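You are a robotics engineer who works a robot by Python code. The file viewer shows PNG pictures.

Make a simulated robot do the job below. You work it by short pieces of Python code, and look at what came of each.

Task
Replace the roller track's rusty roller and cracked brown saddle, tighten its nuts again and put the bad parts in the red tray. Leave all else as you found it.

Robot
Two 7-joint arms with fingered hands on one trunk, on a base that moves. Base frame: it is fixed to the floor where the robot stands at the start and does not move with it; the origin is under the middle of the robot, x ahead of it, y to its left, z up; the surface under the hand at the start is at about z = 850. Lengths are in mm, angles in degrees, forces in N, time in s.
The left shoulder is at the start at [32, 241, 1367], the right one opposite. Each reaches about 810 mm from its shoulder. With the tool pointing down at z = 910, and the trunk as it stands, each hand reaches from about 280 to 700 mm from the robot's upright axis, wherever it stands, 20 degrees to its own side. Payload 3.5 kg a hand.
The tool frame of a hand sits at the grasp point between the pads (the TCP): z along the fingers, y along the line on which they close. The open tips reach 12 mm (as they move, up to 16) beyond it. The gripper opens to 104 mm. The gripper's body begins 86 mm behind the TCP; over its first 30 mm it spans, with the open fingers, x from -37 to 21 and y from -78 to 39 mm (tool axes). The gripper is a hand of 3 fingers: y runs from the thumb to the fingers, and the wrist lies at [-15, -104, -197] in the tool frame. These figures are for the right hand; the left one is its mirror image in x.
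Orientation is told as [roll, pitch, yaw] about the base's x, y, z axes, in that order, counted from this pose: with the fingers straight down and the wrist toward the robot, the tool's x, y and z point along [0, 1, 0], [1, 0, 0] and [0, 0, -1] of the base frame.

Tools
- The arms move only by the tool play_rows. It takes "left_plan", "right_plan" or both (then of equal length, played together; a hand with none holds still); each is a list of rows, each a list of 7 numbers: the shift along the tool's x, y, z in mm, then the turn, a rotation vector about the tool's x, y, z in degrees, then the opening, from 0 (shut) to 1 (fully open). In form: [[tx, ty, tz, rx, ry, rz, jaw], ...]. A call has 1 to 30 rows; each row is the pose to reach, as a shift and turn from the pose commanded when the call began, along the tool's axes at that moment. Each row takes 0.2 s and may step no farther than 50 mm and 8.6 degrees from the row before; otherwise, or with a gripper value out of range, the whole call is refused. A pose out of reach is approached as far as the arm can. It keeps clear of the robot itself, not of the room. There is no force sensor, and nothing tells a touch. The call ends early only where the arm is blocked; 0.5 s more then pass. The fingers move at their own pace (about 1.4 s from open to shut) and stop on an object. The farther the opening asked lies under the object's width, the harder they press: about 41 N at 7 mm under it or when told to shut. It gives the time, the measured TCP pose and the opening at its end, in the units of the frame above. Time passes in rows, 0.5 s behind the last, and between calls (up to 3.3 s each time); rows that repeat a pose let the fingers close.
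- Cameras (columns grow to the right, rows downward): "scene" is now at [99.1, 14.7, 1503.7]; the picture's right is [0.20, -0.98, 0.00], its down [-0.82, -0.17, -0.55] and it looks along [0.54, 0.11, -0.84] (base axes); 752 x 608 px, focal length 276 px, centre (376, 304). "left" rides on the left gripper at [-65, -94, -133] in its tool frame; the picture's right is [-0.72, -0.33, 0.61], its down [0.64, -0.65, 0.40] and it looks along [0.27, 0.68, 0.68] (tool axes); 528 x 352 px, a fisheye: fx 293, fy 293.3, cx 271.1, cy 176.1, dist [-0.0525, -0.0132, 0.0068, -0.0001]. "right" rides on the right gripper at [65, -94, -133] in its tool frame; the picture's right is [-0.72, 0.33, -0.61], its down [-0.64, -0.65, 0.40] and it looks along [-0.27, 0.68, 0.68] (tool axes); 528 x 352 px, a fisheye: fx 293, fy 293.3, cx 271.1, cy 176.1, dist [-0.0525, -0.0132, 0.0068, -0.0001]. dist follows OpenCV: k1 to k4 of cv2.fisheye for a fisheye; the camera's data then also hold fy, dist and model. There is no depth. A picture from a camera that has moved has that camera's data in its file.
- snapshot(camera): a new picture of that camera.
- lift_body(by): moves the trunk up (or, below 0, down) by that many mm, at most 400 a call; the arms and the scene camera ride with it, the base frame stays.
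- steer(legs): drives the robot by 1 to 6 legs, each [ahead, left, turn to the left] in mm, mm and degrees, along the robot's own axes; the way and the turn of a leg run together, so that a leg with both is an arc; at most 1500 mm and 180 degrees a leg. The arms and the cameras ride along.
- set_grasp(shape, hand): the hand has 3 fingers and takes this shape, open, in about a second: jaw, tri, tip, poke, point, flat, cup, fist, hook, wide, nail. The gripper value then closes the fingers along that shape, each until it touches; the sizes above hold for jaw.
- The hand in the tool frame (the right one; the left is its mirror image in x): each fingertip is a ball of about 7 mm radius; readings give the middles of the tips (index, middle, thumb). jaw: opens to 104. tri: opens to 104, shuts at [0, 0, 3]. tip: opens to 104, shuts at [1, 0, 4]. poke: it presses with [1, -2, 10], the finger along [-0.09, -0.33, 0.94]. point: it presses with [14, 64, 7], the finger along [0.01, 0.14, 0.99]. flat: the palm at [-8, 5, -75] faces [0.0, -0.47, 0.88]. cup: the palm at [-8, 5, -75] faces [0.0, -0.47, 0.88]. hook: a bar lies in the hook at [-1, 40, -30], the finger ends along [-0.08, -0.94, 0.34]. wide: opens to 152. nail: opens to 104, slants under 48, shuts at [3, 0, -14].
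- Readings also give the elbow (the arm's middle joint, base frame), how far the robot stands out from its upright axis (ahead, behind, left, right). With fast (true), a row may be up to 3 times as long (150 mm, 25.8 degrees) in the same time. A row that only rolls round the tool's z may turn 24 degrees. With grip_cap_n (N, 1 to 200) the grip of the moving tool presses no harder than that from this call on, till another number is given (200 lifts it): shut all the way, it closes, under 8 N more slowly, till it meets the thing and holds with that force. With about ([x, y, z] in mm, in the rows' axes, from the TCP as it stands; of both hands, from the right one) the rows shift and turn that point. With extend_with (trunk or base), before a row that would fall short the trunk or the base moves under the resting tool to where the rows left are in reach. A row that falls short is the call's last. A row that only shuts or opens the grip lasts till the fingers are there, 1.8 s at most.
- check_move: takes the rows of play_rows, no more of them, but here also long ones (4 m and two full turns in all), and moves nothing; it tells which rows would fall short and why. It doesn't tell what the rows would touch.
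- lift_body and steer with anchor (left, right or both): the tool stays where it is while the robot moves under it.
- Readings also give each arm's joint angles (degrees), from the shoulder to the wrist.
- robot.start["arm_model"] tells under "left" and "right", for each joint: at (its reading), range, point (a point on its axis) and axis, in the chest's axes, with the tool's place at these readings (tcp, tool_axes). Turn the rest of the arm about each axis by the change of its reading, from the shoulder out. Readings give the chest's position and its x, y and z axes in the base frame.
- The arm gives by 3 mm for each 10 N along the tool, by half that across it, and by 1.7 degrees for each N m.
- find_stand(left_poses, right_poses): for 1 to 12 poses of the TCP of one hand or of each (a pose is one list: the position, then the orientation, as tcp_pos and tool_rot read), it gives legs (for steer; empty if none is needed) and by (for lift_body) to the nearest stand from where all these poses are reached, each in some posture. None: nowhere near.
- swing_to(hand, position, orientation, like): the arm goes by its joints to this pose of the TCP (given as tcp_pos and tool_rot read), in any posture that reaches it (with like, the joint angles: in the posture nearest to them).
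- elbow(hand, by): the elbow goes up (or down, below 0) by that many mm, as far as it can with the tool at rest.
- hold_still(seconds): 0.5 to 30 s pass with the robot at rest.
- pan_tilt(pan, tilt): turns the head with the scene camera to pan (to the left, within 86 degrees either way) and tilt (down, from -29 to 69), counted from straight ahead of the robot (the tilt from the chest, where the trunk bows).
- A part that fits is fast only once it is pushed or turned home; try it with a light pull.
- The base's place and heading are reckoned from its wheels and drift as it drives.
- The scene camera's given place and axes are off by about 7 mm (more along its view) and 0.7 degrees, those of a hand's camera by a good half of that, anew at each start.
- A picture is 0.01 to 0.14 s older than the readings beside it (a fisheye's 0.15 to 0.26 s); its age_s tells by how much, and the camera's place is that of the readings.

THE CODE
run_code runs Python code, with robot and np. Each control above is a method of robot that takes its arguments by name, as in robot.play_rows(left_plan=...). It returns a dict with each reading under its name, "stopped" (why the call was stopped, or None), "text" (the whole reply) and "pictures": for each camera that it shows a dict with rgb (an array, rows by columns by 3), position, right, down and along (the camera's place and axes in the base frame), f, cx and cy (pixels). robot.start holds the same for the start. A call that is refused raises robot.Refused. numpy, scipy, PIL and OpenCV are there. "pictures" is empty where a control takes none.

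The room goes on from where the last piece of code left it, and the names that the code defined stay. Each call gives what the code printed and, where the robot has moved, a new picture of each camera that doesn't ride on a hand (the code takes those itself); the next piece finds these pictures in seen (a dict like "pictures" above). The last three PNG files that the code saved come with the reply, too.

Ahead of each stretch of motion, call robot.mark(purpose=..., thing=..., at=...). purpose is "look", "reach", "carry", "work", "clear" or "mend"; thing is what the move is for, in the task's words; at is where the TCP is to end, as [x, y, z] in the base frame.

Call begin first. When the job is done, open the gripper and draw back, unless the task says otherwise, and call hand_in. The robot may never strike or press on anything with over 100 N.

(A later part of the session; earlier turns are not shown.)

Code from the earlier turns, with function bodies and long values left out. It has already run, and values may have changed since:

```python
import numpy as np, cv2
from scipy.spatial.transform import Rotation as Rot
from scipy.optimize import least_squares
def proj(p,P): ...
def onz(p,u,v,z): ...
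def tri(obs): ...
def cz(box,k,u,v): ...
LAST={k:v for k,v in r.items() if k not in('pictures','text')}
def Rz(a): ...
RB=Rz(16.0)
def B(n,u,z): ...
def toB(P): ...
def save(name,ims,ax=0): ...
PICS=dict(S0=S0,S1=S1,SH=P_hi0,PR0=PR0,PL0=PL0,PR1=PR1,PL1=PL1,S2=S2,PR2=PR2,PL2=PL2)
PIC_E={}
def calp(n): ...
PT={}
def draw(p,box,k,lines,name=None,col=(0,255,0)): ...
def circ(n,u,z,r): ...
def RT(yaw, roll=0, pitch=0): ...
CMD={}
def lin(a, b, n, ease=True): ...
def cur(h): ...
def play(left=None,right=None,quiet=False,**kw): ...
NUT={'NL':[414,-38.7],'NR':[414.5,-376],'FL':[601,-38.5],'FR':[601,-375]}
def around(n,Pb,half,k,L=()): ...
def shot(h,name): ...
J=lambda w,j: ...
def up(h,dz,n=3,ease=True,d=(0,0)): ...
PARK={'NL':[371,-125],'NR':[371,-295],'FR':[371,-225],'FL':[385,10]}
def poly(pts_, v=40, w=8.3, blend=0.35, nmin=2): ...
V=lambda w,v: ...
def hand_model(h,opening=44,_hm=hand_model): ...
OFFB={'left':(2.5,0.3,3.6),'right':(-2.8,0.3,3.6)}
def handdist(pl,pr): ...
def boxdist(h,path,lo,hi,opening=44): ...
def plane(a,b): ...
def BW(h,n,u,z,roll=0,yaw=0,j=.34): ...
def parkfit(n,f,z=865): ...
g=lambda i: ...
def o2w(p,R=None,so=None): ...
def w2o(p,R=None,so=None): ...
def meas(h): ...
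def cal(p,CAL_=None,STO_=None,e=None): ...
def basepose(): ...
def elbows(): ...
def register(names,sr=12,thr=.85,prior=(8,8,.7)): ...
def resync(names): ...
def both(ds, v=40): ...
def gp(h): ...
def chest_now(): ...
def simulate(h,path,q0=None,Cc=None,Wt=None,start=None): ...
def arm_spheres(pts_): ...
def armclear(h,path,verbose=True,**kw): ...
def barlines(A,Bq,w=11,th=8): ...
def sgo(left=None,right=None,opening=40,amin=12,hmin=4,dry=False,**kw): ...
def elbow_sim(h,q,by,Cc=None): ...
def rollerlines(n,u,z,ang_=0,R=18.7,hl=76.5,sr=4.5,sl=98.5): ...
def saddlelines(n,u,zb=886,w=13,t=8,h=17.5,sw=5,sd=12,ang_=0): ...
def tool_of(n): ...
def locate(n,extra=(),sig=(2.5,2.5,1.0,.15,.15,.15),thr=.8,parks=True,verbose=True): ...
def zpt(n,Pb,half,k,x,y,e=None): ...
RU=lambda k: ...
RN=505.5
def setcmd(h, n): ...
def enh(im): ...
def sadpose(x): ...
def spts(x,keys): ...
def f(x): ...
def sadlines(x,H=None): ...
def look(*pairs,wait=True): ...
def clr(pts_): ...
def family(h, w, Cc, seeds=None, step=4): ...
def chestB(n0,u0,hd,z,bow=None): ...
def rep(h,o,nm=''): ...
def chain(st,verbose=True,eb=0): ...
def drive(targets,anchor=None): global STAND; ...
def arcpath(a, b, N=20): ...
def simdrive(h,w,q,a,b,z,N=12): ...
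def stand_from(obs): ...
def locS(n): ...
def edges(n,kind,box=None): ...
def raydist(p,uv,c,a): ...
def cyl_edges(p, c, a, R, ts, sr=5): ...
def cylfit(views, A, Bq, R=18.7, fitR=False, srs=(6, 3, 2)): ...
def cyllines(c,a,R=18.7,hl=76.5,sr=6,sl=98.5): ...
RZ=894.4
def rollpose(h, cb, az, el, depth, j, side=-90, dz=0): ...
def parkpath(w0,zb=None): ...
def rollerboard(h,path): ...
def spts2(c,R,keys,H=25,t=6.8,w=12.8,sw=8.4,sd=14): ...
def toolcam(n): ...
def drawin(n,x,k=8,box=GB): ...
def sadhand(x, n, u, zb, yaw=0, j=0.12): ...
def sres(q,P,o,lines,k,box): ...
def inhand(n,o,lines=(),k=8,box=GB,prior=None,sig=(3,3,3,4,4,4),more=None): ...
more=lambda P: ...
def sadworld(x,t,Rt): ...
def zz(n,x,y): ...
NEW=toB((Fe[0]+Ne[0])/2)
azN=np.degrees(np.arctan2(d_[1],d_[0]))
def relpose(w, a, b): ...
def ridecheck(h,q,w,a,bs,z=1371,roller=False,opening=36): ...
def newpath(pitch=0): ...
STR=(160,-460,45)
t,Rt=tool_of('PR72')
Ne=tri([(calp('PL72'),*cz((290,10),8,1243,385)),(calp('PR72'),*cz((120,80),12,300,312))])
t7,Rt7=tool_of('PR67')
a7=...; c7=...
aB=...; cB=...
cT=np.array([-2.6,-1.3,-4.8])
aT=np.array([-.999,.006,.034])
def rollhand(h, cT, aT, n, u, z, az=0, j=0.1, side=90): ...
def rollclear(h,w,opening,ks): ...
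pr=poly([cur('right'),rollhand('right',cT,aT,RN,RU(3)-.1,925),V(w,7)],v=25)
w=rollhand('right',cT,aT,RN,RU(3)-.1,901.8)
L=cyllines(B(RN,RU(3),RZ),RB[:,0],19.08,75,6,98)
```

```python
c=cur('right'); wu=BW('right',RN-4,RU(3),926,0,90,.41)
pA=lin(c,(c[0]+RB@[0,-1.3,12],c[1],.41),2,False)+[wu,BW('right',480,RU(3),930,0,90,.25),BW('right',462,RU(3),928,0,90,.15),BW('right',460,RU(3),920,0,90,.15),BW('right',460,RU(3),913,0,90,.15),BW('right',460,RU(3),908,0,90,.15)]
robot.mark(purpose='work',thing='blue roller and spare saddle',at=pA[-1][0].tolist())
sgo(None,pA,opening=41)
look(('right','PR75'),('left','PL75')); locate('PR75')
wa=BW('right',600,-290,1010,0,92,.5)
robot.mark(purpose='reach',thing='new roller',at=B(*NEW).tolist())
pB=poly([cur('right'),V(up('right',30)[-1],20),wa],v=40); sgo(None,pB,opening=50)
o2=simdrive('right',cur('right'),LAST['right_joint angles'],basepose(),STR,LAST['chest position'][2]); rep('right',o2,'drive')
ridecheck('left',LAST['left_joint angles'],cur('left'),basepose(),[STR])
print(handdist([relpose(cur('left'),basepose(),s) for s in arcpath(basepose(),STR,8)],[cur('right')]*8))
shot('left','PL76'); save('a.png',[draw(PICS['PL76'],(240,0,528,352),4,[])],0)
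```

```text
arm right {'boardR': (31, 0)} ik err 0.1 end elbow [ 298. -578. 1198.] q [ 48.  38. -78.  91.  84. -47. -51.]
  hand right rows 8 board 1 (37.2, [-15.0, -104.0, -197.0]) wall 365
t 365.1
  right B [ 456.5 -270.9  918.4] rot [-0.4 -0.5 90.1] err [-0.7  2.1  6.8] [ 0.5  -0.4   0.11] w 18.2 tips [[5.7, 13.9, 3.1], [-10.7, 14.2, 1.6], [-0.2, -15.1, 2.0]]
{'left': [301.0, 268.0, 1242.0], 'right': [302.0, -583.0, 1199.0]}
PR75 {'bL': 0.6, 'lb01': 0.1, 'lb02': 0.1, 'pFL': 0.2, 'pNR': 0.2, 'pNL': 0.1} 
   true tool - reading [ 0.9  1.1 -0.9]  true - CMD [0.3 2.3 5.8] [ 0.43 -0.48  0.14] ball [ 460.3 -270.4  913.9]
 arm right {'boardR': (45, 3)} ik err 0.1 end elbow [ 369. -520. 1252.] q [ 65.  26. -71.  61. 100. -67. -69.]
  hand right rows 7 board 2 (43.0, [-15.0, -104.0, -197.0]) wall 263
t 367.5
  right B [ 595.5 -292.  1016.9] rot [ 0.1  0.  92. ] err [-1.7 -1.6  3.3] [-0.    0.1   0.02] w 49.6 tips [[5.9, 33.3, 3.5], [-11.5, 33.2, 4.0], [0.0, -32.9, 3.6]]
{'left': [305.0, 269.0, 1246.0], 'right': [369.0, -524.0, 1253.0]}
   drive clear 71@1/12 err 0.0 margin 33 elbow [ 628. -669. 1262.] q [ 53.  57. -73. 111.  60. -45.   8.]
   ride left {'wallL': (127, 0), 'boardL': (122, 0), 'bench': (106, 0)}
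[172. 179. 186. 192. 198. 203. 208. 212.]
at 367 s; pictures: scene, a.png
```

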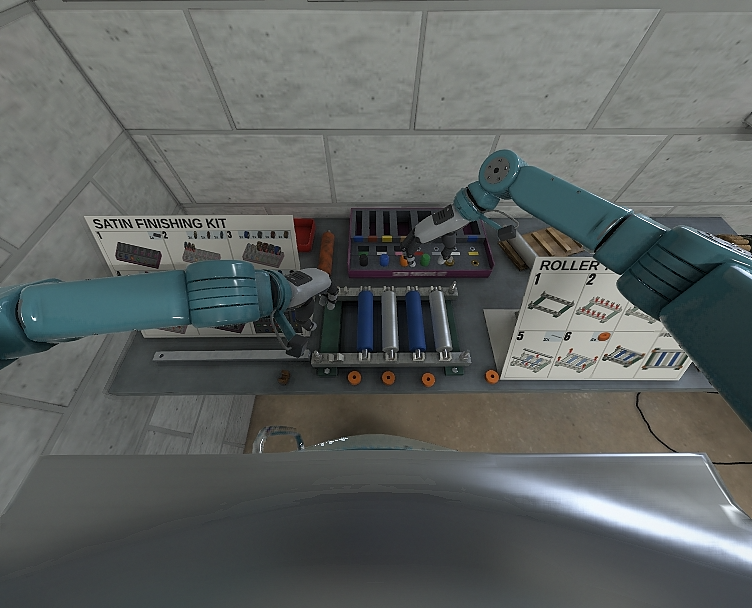

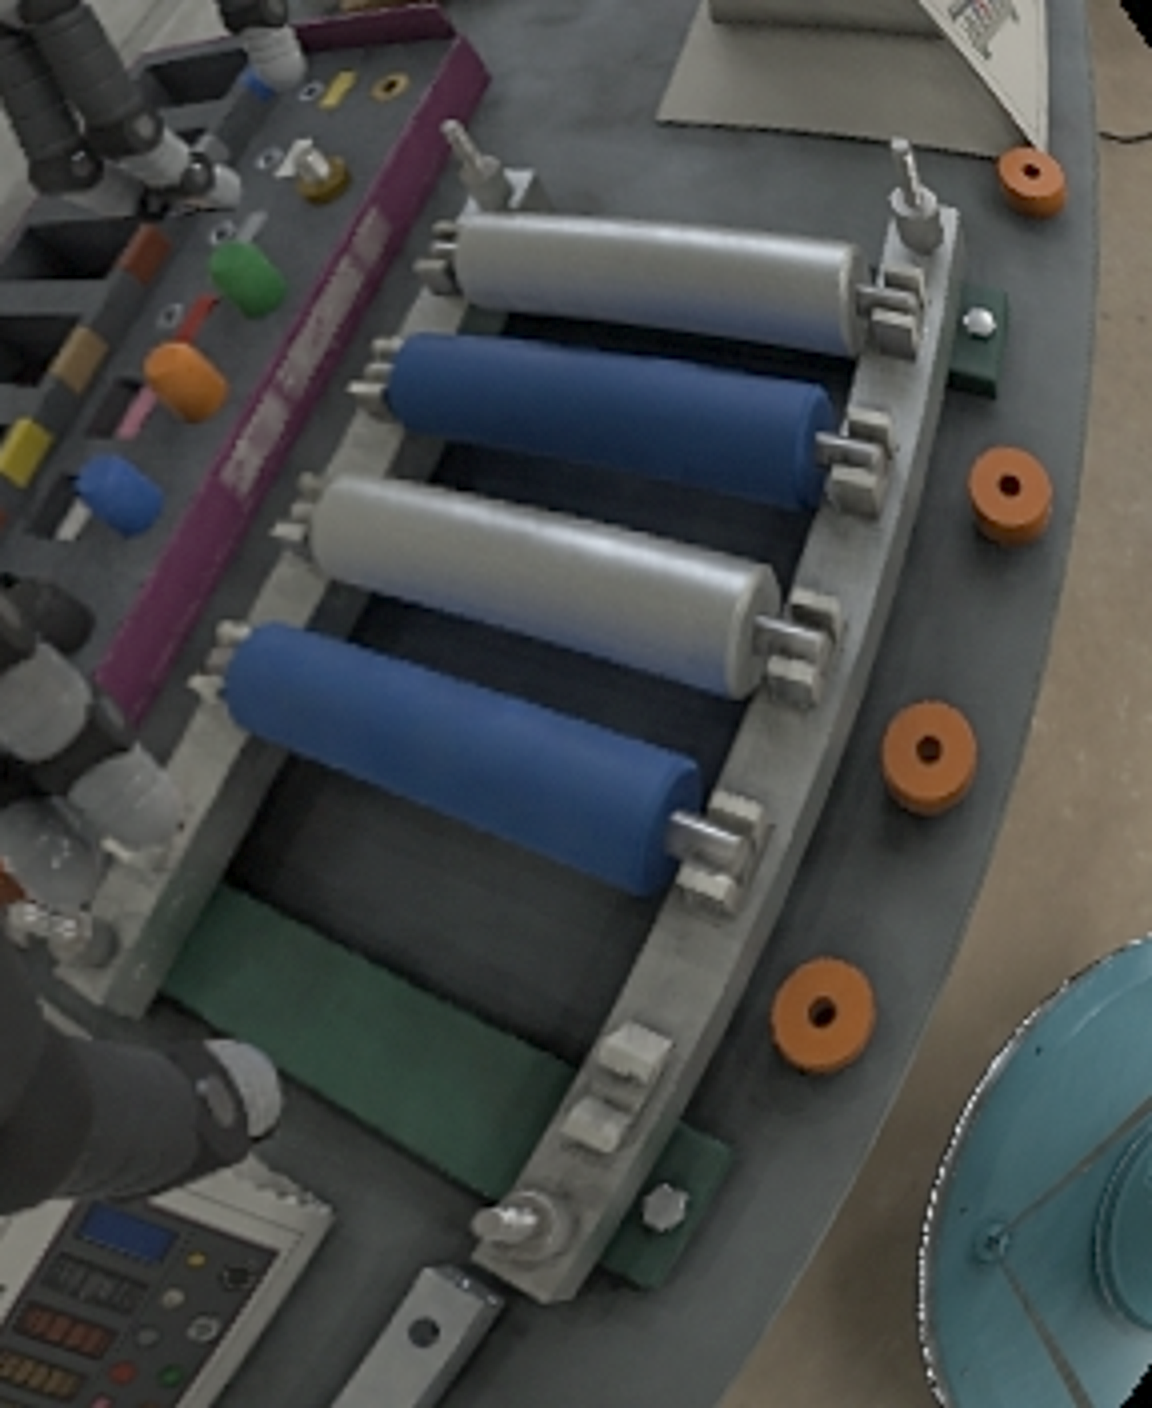

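```python
drive([STR],anchor='right')
look(('left','PL77'),('right','PR77'),('scene','S77'))
L=[circ(*PARK[f][:2],865,14.5) for f in PARK]+[circ(*NUT[f][:2],926.5,3.5) for f in NUT]
save('c.png',[draw(calp(n),(0,0,528,352),2,L) for n in('PL77','PR77')],0)
```

```text
legs [[-37.4, -304.4, 45.1]] stopped None base (np.float64(159.4), np.float64(-460.4), np.float64(43.72)) t 374.2 {'left': [13.0, 9.0, 1249.0], 'right': [622.0, -678.0, 1258.0]}
  left B [ 348.5 -140.5 1049.8] rot [-0.  -0.1 15.7] err [0. 0. 0.] [0. 0. 0.] w 37.5 tips [[-5.9, 25.3, 3.3], [10.8, 26.2, 4.1], [0.1, -26.8, 3.5]]
  right B [ 600.5 -301.3 1015.6] rot [-0.1  0.1 90.9] err [0. 0. 0.] [0. 0. 0.] w 50.3 tips [[5.9, 33.3, 3.5], [-11.5, 33.2, 4.0], [0.0, -32.9, 3.6]]
at 375 s; pictures: scene, c.png
```

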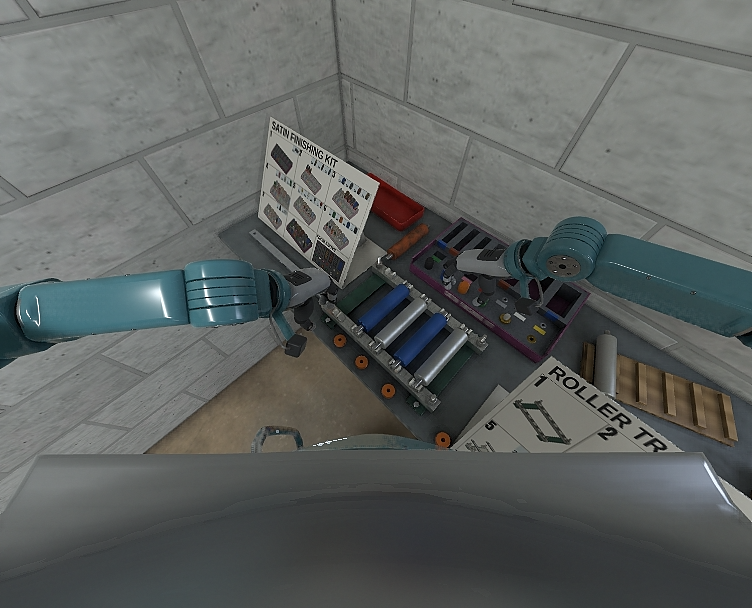

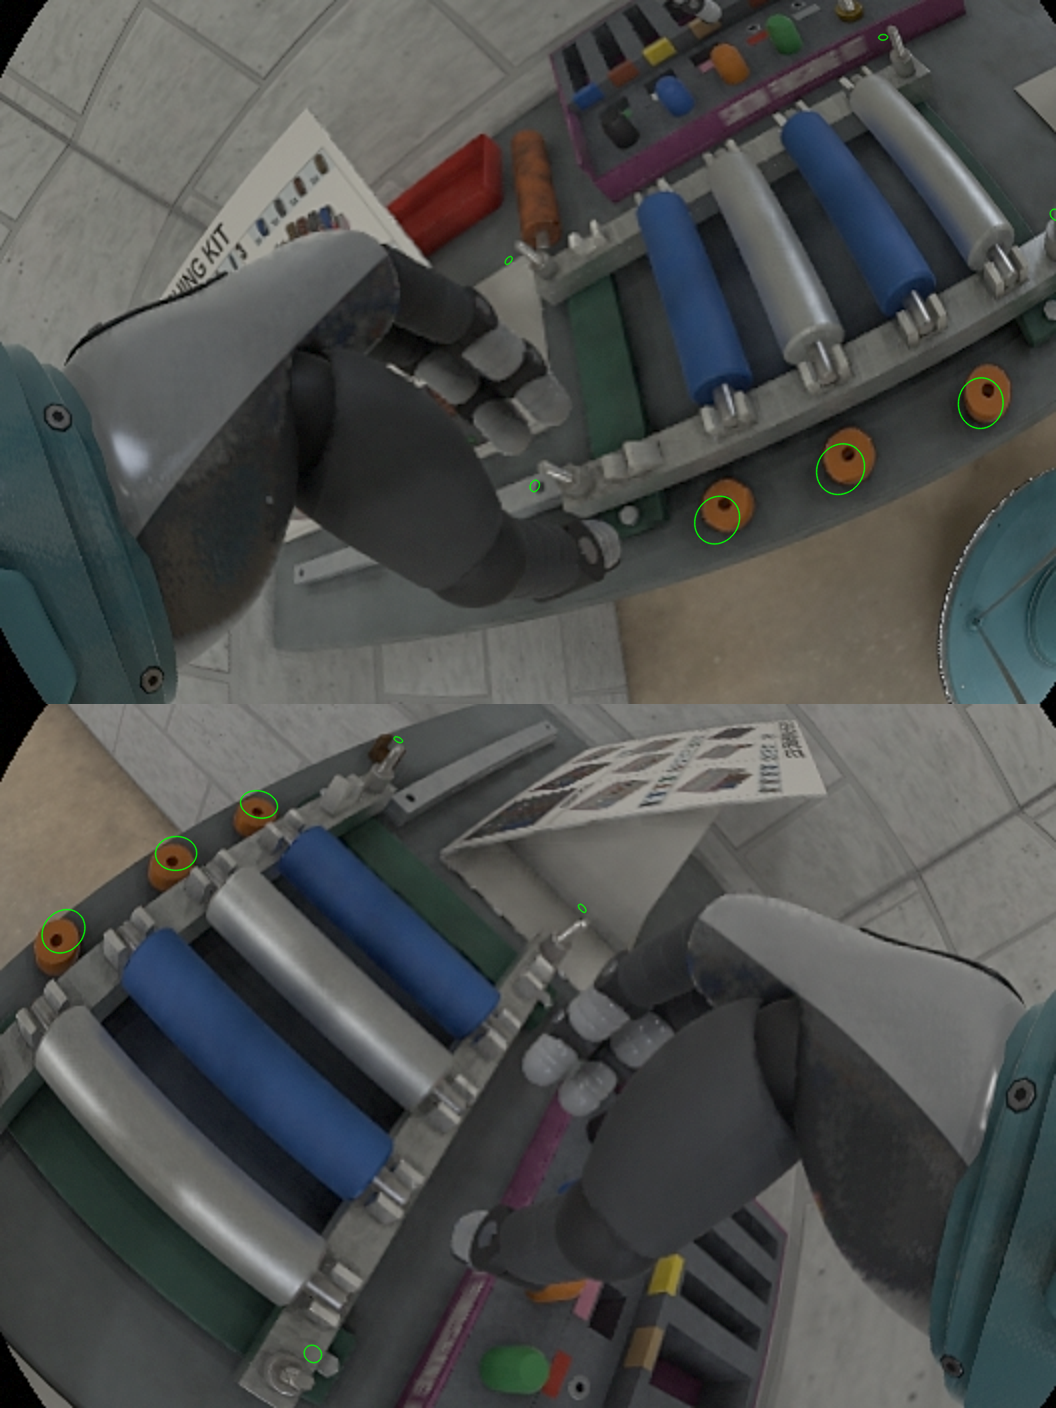

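```python
obs=[('PL77',[*PARK[f],865],np.array(uv)/2-.25) for f,uv in dict(NR=(987,388),FL=(848,453),NL=(724,503)).items()]+[('PR77',[*PARK[f],865],np.array(uv)/2-.25) for f,uv in dict(NL=(257,107),FL=(172,157),NR=(57,236)).items()]+[('PR77',toB(PT['FR']),np.array((291,1378-704))/2-.25)]
stand_from(obs); register(['PL77','PR77','S77']); locate('PL77'); locate('PR77')
setcmd('left','PL77'); setcmd('right','PR77')
aN=np.array([np.cos(np.radians(azN)),np.sin(np.radians(azN)),0])
cN,aN_,_=cylfit([('S77',np.arange(-50,70,6)),('S71',np.arange(-66,67,6)),('S72',np.arange(0,67,6))],NEW-aN*76,NEW+aN*76,R=19.08,srs=(2,1.5))
save('a.png',[around('S77',NEW+[0,-40,0],60,8,cyllines(cN,aN_,19.08)),around('S71',NEW+[0,-40,0],40,12,cyllines(cN,aN_,19.08))],1)
```

```text
stand [-6.99 -0.49  0.12] -> [-16.96   7.15   2.1 ] res 3.19
base (np.float64(163.2), np.float64(-460.9), np.float64(45.7))
stand 6 [-16.96   7.15   2.1 ] -> [-16.24   6.34   1.21] sd [0.52 0.51 0.07] {'PL77': 2, 'PR77': 1, 'S77': 11} med res 0.19 base (np.float64(158.5), np.float64(-457.2), np.float64(44.81))
PL77 {'bL': 0.1, 'lb02': 0.0, 'pFL': 0.1, 'pNR': 0.1, 'pNL': 0.1} 
   true tool - reading [-0.4  0.  -0.6]  true - CMD [-0.1  0.6 -1.3] [-0.   -0.02 -0.05] ball [ 341.  -130.7 1044.9]
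PR77 {'kp': 0.2, 'pFL': 0.1, 'pNR': 0.0, 'pNL': 0.2} 
   true tool - reading [ 0.7  1.  -1. ]  true - CMD [ 0.2  1.1 -0.9] [-0.09 -0.07  0.11] ball [ 599.6 -288.3 1011.1]
centre [ 764.5 -620.8  875.5] axis [ 0.95   0.311 -0.024] az 18.1 el -1.4 R 19.08 n 76 med res 0.50
at 375 s; pictures: a.png
```

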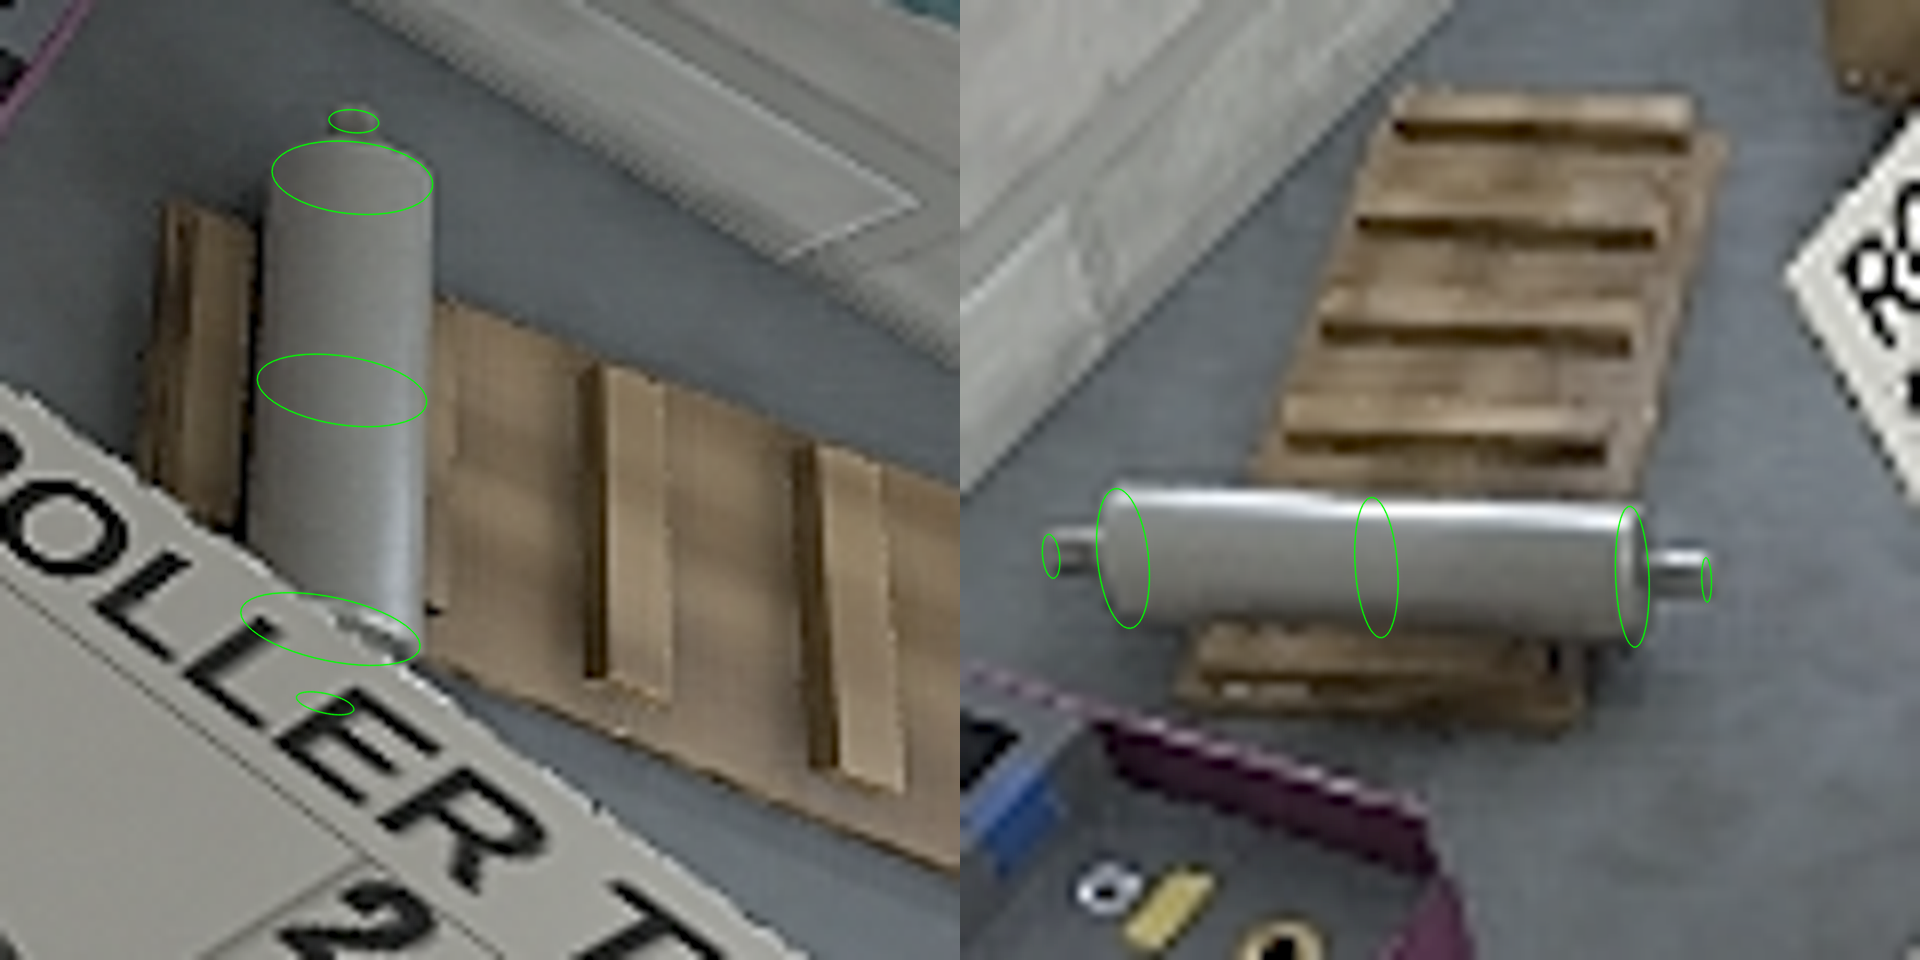

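```python
NEW=np.array([764.6,-621.2,876.]); azN=18.5
p=poly([cur('right'),BW('right',690,-305,1000,0,94,.5),BW('right',750,-420,985,0,100,.5),BW('right',NEW[0],NEW[1]+25,960,0,azN+90,.5),BW('right',NEW[0],NEW[1],918,0,azN+90,.5)],v=45)
print(boxdist('right',p,[672,-505,850],[930,-88,928],50).min())
sgo(None,p,opening=50)
look(('right','PR78'),('scene','S78'))
PIC_E['S78']=PIC_E['S77']
save('c.png',[draw(calp('PR78'),(0,0,528,352),3,cyllines(B(*NEW),RB@Rz(azN)@[1,0,0],19.08))],0)
```

```text
31.6
 arm right {'wallB': (84, 11), 'boardR': (113, 0)} ik err 0.1 end elbow [ 593. -771. 1288.] q [  26.   76.  -62.   59.  143.  -59. -113.]
  hand right rows 12 board 0 (68.8, [65.0, -97.0, -137.0]) wall 70
t 377.5
  right B [ 761.1 -623.   922.5] rot [ -0.2  -0.3 108.4] err [-1.  -0.6  0.9] [ 0.35 -0.09 -0.09] w 50.3 tips [[5.9, 33.3, 3.5], [-11.5, 33.2, 4.0], [0.0, -32.9, 3.6]]
{'left': [7.0, 9.0, 1246.0], 'right': [590.0, -772.0, 1291.0]}
at 378 s; pictures: scene, c.png
```

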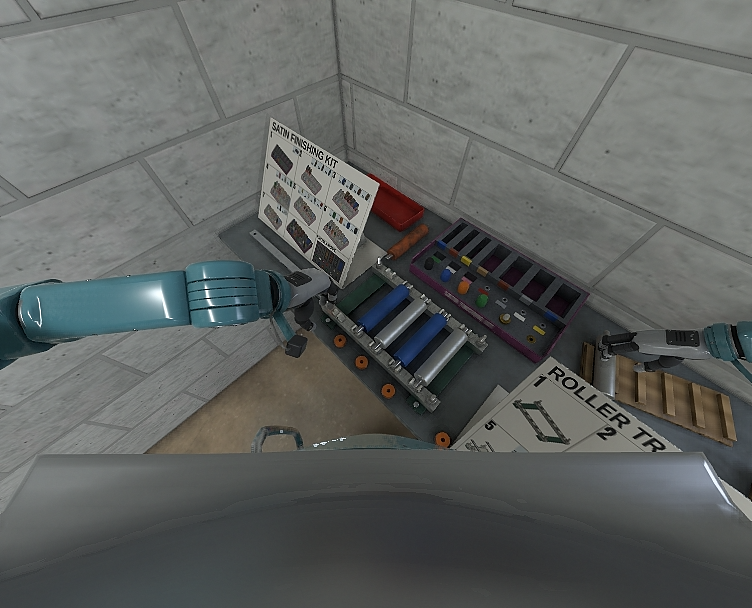

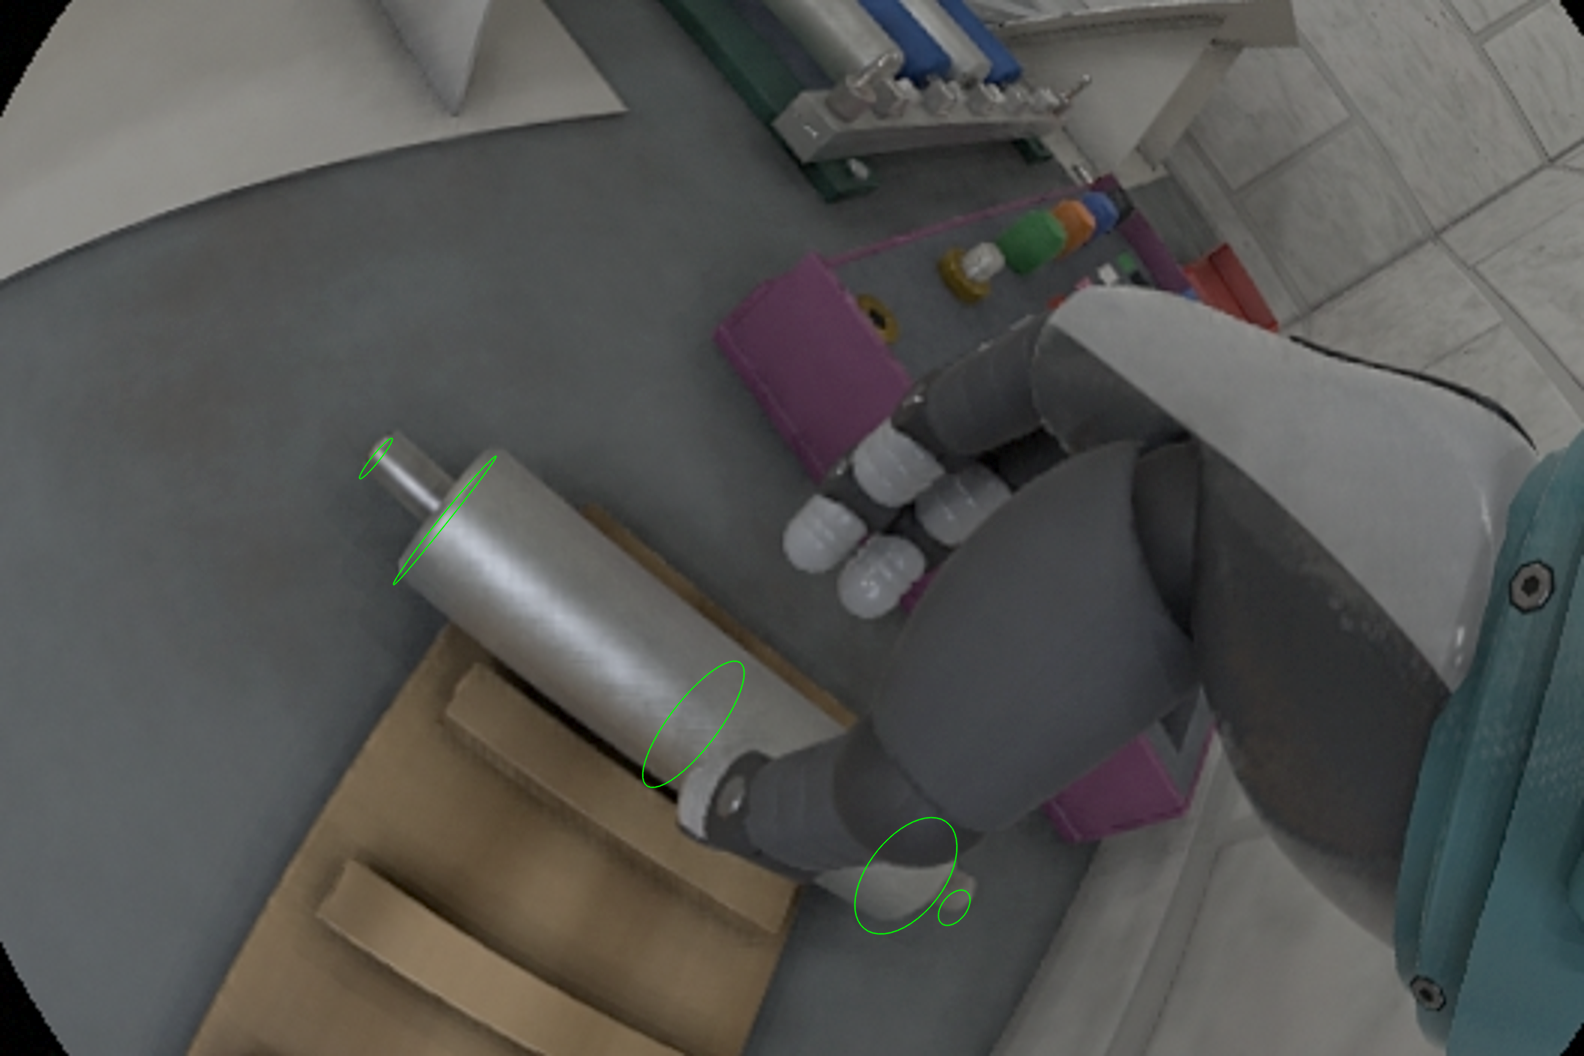

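```python
z3=lambda x,y:((x+.5)/3-.5,(y+.5)/3-.5)
locate('PR78',extra=[('Rf',toB(PT['Rf']),z3(628,110)),('ring',toB(PT['ring']),z3(877,318))])
uv=proj(calp('S77'),B(*(np.array([764.8,-621.6,876.])+[0,-40,0]))).round().astype(int); bS=(uv[0]-60,uv[1]-60)
for a,b in (((352,858),(607,680)),((318,912),(668,703))):
    X=tri([(calp('PR78'),*z3(*a)),(calp('S77'),*cz(bS,8,*b))]); print(toB(X[0]).round(1),X[1])
aN=Rz(azN)@[1,0,0]
cN,aN_,_=cylfit([('PR78',np.r_[np.arange(-72,25,3),np.arange(58,72,3)])],NEW-aN*76+[0,2,0],NEW+aN*76+[0,3,0],R=19.08,srs=(4,2,1.5))
cN2,aN2,_=cylfit([('PR78',np.r_[np.arange(-72,25,3),np.arange(58,72,3)]),('S77',np.arange(-50,70,8)),('S71',np.arange(-66,67,8))],toB(cN-aN_*76),toB(cN+aN_*76),R=19.08,srs=(1.5,1.5))
p=calp('PR78')
for z in (865,868,871): print(z,[ (Rz(-azN)@(toB(onz(p,*z3(*a),z))-toB(cN)))[:2].round(1).tolist() for a in ((477,663),(445,712),(780,932),(352,858),(318,912))])
save('c.png',[draw(calp('PR78'),(100,130,340,330),6,cyllines(cN,aN_,19.08,75,6,98))],0)
```

```text
PR78 {'Rf': 1.0, 'ring': 0.7} 
   true tool - reading [ 0.9 -4.7 -0. ]  true - CMD [-0.4 -5.7  1.3] [ 0.21  0.07 -0.14] ball [ 764.2 -626.9  919.3]
[ 742.  -711.2  864. ] [[0.3, 0.0], [0.0, 0.1]]
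[ 746.7 -725.3  864.6] [[0.9, 0.1], [0.1, 0.3]]
centre [ 761.2 -609.6  857.9] axis [0.954 0.12  0.274] az 7.2 el 15.9 R 19.08 n 58 med res 0.10
centre [ 760.9 -610.5  859.2] axis [0.953 0.117 0.279] az 7.0 el 16.2 R 19.08 n 95 med res 0.30
865 [[-51.0, -34.2], [-50.8, -49.1], [50.9, -46.9], [-50.7, -90.6], [-51.0, -105.6]]
868 [[-51.3, -35.5], [-51.0, -50.2], [49.0, -48.1], [-51.0, -91.0], [-51.3, -105.8]]
871 [[-51.5, -36.8], [-51.3, -51.3], [47.1, -49.2], [-51.2, -91.4], [-51.5, -106.0]]
at 378 s; pictures: c.png
```

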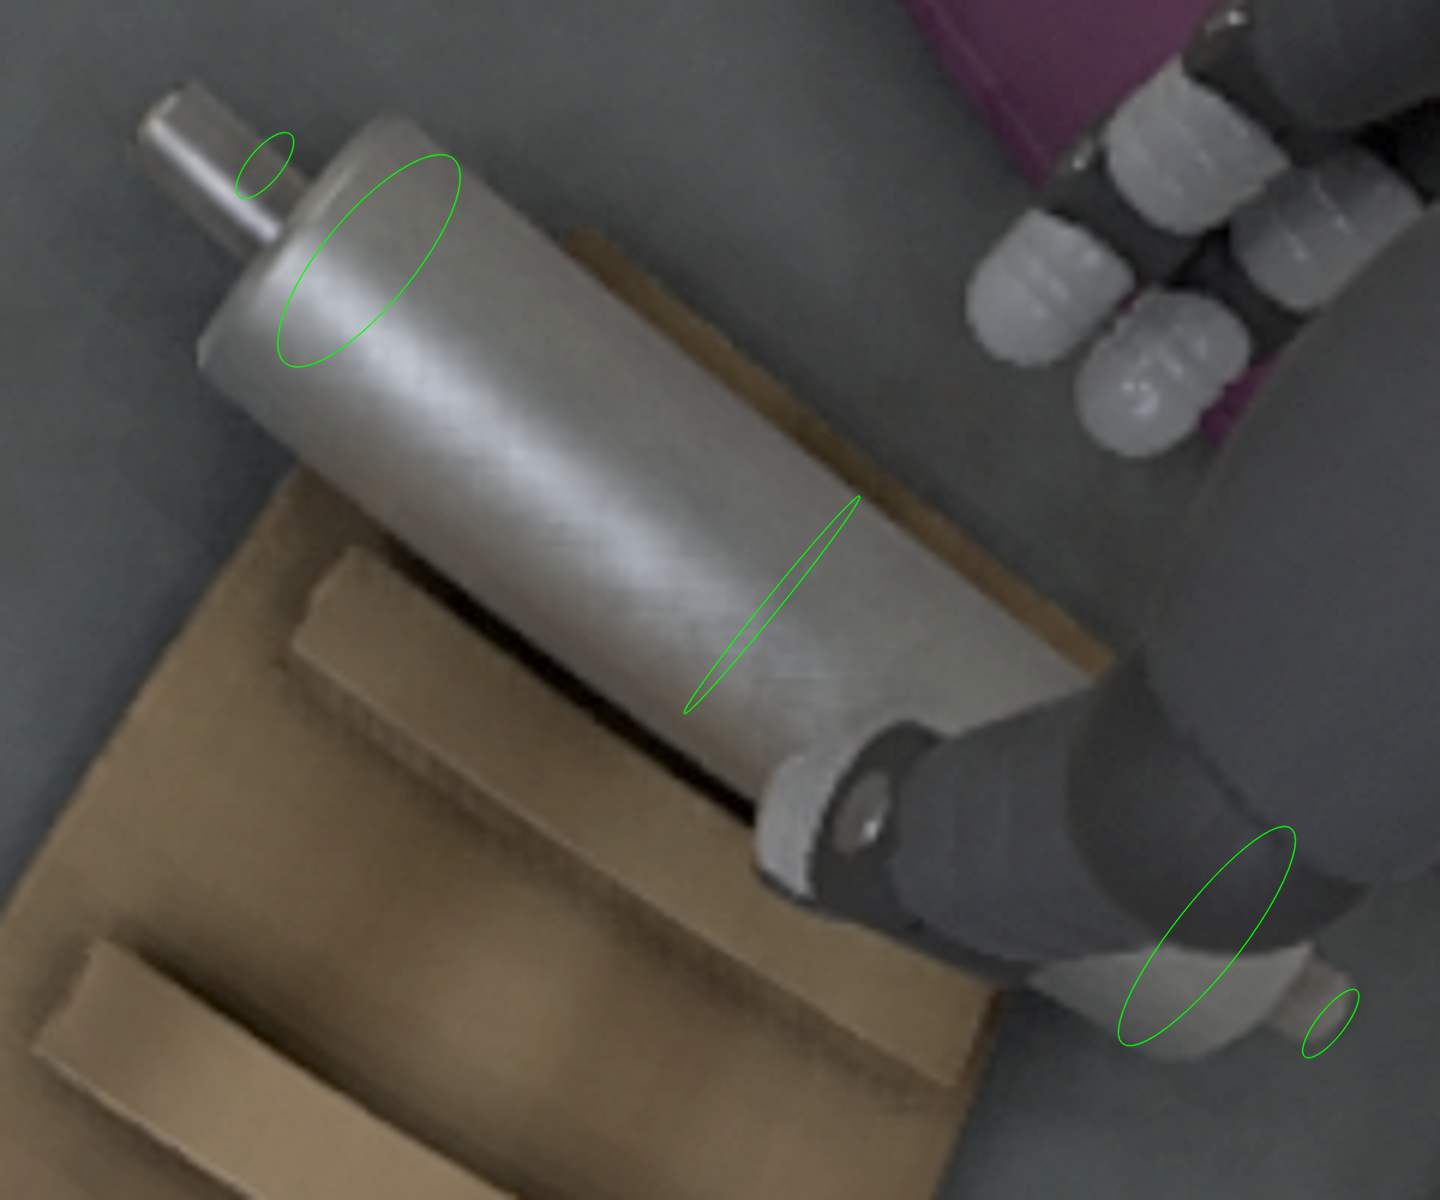

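```python
PIC_E.pop('PR78',None); p=calp('PR78'); z6=lambda x,y:cz((100,130),6,x,y)
sil=np.array([z6(*a) for a in [(420,132),(580,262),(860,497),(1085,680),(212,380),(310,468),(750,797),(1100,1032)]]); ends=np.array([z6(162,112),z6(1333,1003)])
def f(x):
    a=RB@Rz(x[3])@[1,0,0]; c=B(*x[:3]); return np.r_[np.abs(raydist(p,sil,c,a))-19.08,(proj(p,np.array([c-a*98,c+a*98]))-ends).ravel()*.7]
s=least_squares(f,[*NEW,azN]); print(s.x.round(1),s.fun.round(1))
NEW=s.x[:3].copy(); azN=s.x[3]
for z in (863,865,868): print(z,[ (Rz(-azN)@(toB(onz(p,*z3(*a),z))-NEW))[:2].round(1).tolist() for a in ((477,663),(445,712),(780,932),(352,858),(318,912),(592,505))])
print(toB(p['tool'][0]).round(1),toB(CMD['right'][0]).round(1))
```

```text
[ 763.3 -619.7  879.3   19.1] [-0.6  0.  -0.4 -1.  -0.4  0.1 -0.4  0.4 -0.2  0.6 -1.1  1. ]
863 [[-49.0, -17.9], [-48.9, -33.0], [54.1, -31.7], [-49.2, -74.9], [-49.6, -90.0], [-48.1, 39.8]]
865 [[-49.2, -18.8], [-49.1, -33.7], [52.8, -32.4], [-49.4, -75.2], [-49.8, -90.1], [-48.3, 38.3]]
868 [[-49.4, -20.1], [-49.3, -34.8], [50.9, -33.5], [-49.7, -75.6], [-50.1, -90.3], [-48.6, 36.1]]
[ 760.7 -623.4  922.9] [ 762.  -622.4  921.6]
at 378 s; pictures: none, as the robot has not moved
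```

```python
CMD['right']=(p['tool'][0].copy(),CMD['right'][1])
w=BW('right',NEW[0],NEW[1],875.0,0,azN+90,.46)
pr=poly([cur('right'),BW('right',NEW[0],NEW[1],903,0,azN+90,.46),V(w,12)],v=14)
sgo(None,pr+[J(w,.1)],opening=46,grip_cap_n=30)
robot.mark(purpose='carry',thing='new roller',at=B(RN,RU(0),893).tolist())
play(None,up('right',35,4))
look(('right','PR79'),('scene','S79'))
save('c.png',[draw(PICS[n],(100,70,420,330),3,[]) for n in('PR79','PR67')],1)
```

```text
arm right {'wallB': (84, 5), 'boardR': (85, 4), 'bench': (107, 5)} ik err 0.1 end elbow [ 593. -745. 1251.] q [  27.   67.  -62.   47.  142.  -61. -119.]
  hand right rows 6 board 0 (194.7, [65.0, -97.0, -137.0]) wall 70
t 380.0
  right B [ 762.8 -620.2  880.7] rot [ -0.2   0.  108.9] err [2.1 0.7 2.1] [ 0.07 -0.19 -0.23] w 28.4 tips [[5.7, 24.2, 4.9], [-10.8, 25.3, 5.4], [0.7, -24.4, 3.5]]
{'left': [7.0, 9.0, 1246.0], 'right': [593.0, -744.0, 1251.0]}
t 381.2
  right B [ 762.  -620.3  914.4] rot [ -0.2  -0.1 108.8] err [1.3 0.6 0.8] [ 0.16 -0.16 -0.33] w 26.5 tips [[7.3, 21.1, 3.9], [-10.9, 23.2, 4.4], [0.0, -23.8, 3.0]]
at 382 s; pictures: scene, c.png
```

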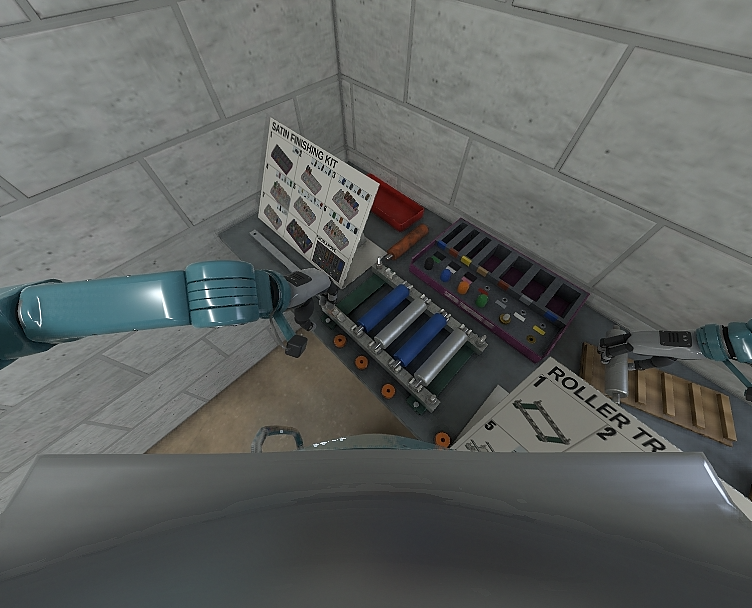

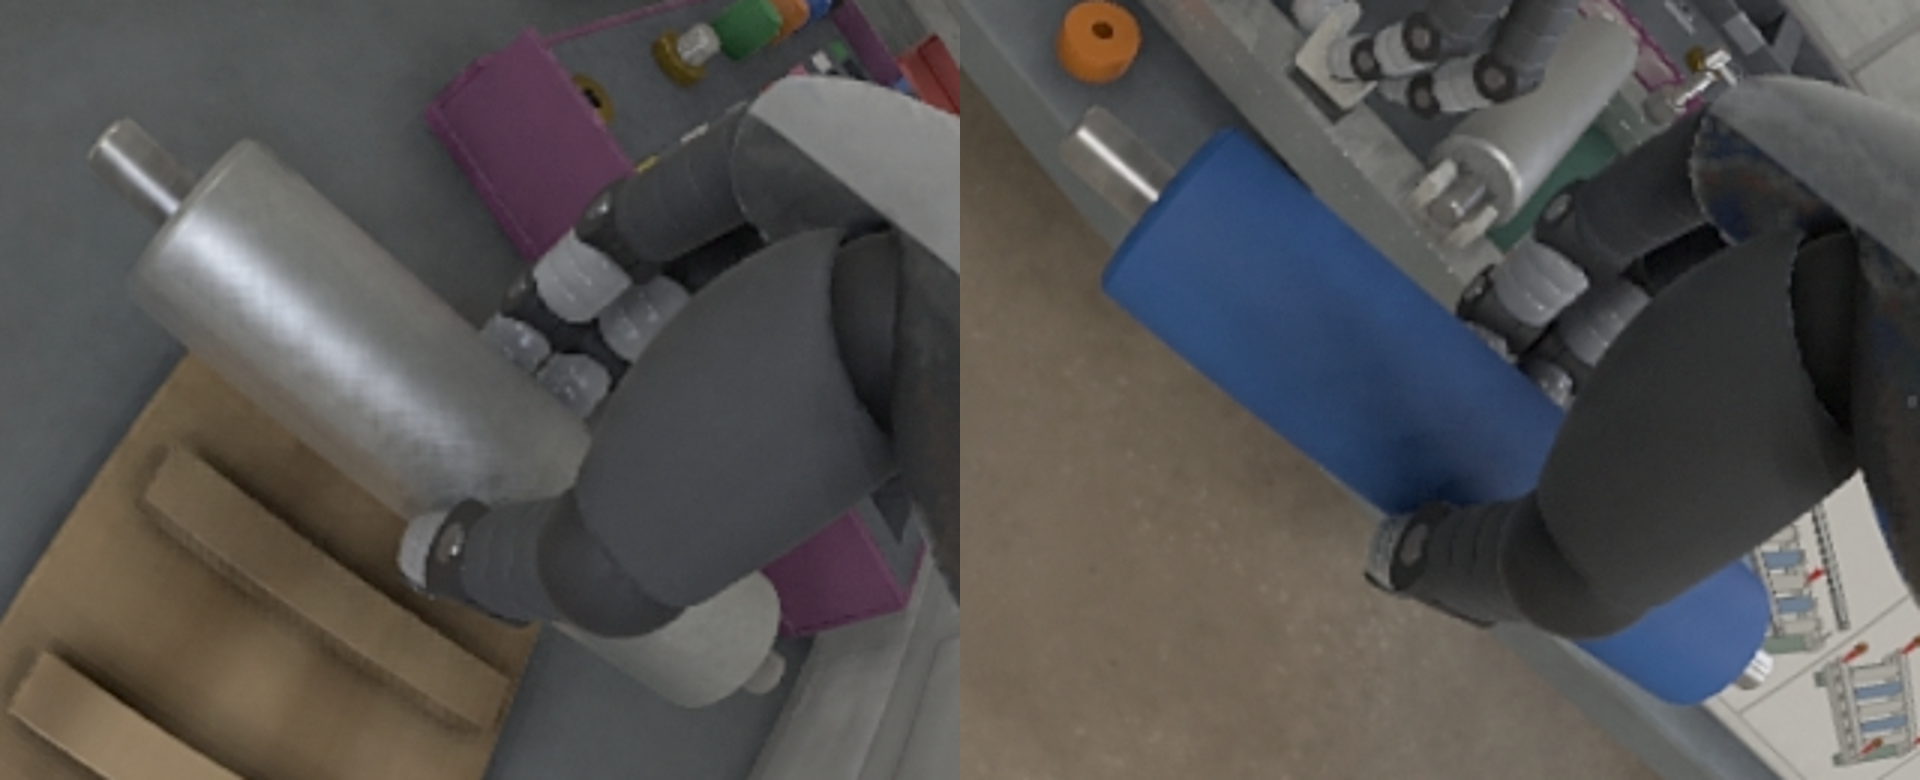

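```python
def rollinhand(n,sil,ends,x0=(-2.8,0,3,0,0)):
    q=toolcam(n); sil=np.array(sil); ends=np.array(ends); sg=-1 if PICS[n]['cam']=='right' else 1
    def un(x): a=np.array([sg,x[3],x[4]]); return x[:3],a/np.linalg.norm(a)
    def f(x): c,a=un(x); return np.r_[np.abs(raydist(q,sil,c,a))-19.08,(proj(q,np.array([c-a*98,c+a*98]))-ends).ravel()*.5]
    s=least_squares(f,np.array(x0,float)); c,a=un(s.x); print(n,'centre',c.round(1),'axis',a.round(3),'res',np.abs(s.fun).max().round(1)); return c,a
z3b=lambda x,y:cz((100,70),3,x,y)
cT,aT=rollinhand('PR79',[z3b(*a) for a in [(262,148),(380,243),(480,327),(588,432),(135,293),(195,352),(400,510),(560,625),(660,695)]],[z3b(107,138),z3b(768,675)])
rollinhand('PR67',[z3b(x-960,y) for x,y in [(1240,135),(1400,263),(1560,410),(1105,292),(1250,410),(1385,515),(1590,650)]],[z3b(1078-960,130),z3b(1756-960,668)])
q=toolcam('PR79'); save('c.png',[draw(q,(100,70,420,330),5,[l for l in cyllines(cT,aT,19.08,75,6,98)])],0)
```

```text
PR79 centre [0.7 0.2 4.6] axis [-0.999 -0.016 -0.032] res 1.1
PR67 centre [-2.2 -0.8 -3.3] axis [-1.     0.016 -0.016] res 0.9
at 382 s; pictures: c.png
```

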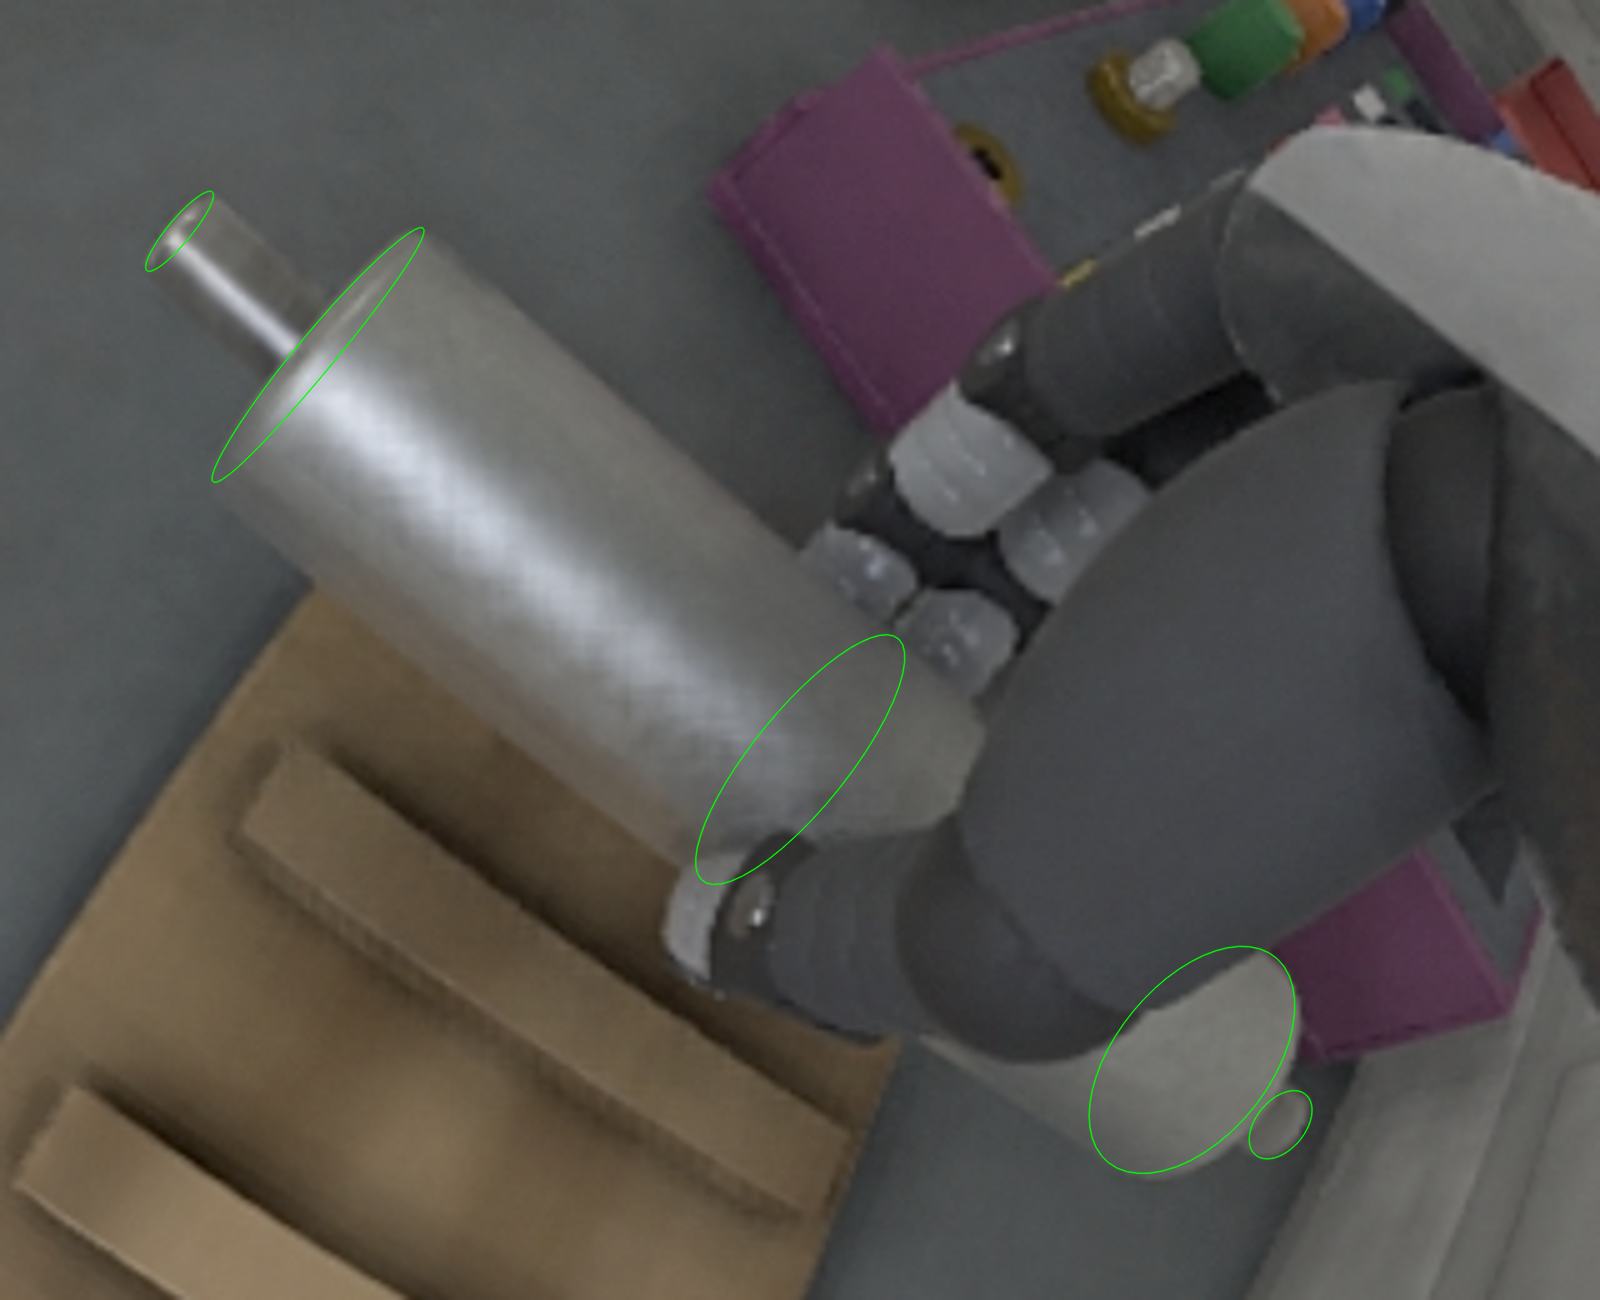

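```python
w=rollhand('right',cT,aT,RN,RU(0),916)
pr=poly([cur('right'),BW('right',715,-605,975,0,103,.1),BW('right',660,-450,988,0,95,.1),BW('right',590,-270,980,0,90,.1),rollhand('right',cT,aT,RN+6,RU(0)-8,960),V(w,14)],v=30)
print(len(pr),rollerboard('right',pr).min(),handdist([cur('left')]*len(pr),pr).min(),boxdist('right',pr,[672,-505,850],[930,-88,928],36).min())
sgo(None,pr,opening=34)
look(('right','PR80'),('left','PL80')); locate('PR80'); locate('PL80')
t,Rt=tool_of('PR80'); L=cyllines(t+Rt@cT,Rt@aT,19.08,75,6,98)
for n_ in (412.3,599): L+=[(l,(255,0,255)) for l in saddlelines(n_,RU(0),885.2,12.6,7,16.3,8.4,14)]
save('c.png',[draw(calp(n),(0,0,528,352),2,L) for n in('PL80','PR80')],0)
```

```text
26 61.0 57.0 44.7
 arm right {'wallB': (93, 0), 'boardR': (-15, 25)} ik err 0.0 end elbow [ 527. -466. 1168.] q [ 47.   9. -65.  66.  43. -47.   3.]
  hand right rows 26 board 12 (20.4, [65.0, -97.0, -137.0]) wall 79
Traceback (most recent call last):
  File "code169", line 4, in <module>
    sgo(None,pr,opening=34)
    ~~~^^^^^^^^^^^^^^^^^^^^
  File "code88", line 13, in sgo
    if not ok: raise RuntimeError('too close')
               ^^^^^^^^^^^^^^^^^^^^^^^^^^^^^^^
RuntimeError: too close
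at 382 s; pictures: none, as the robot has not moved
```

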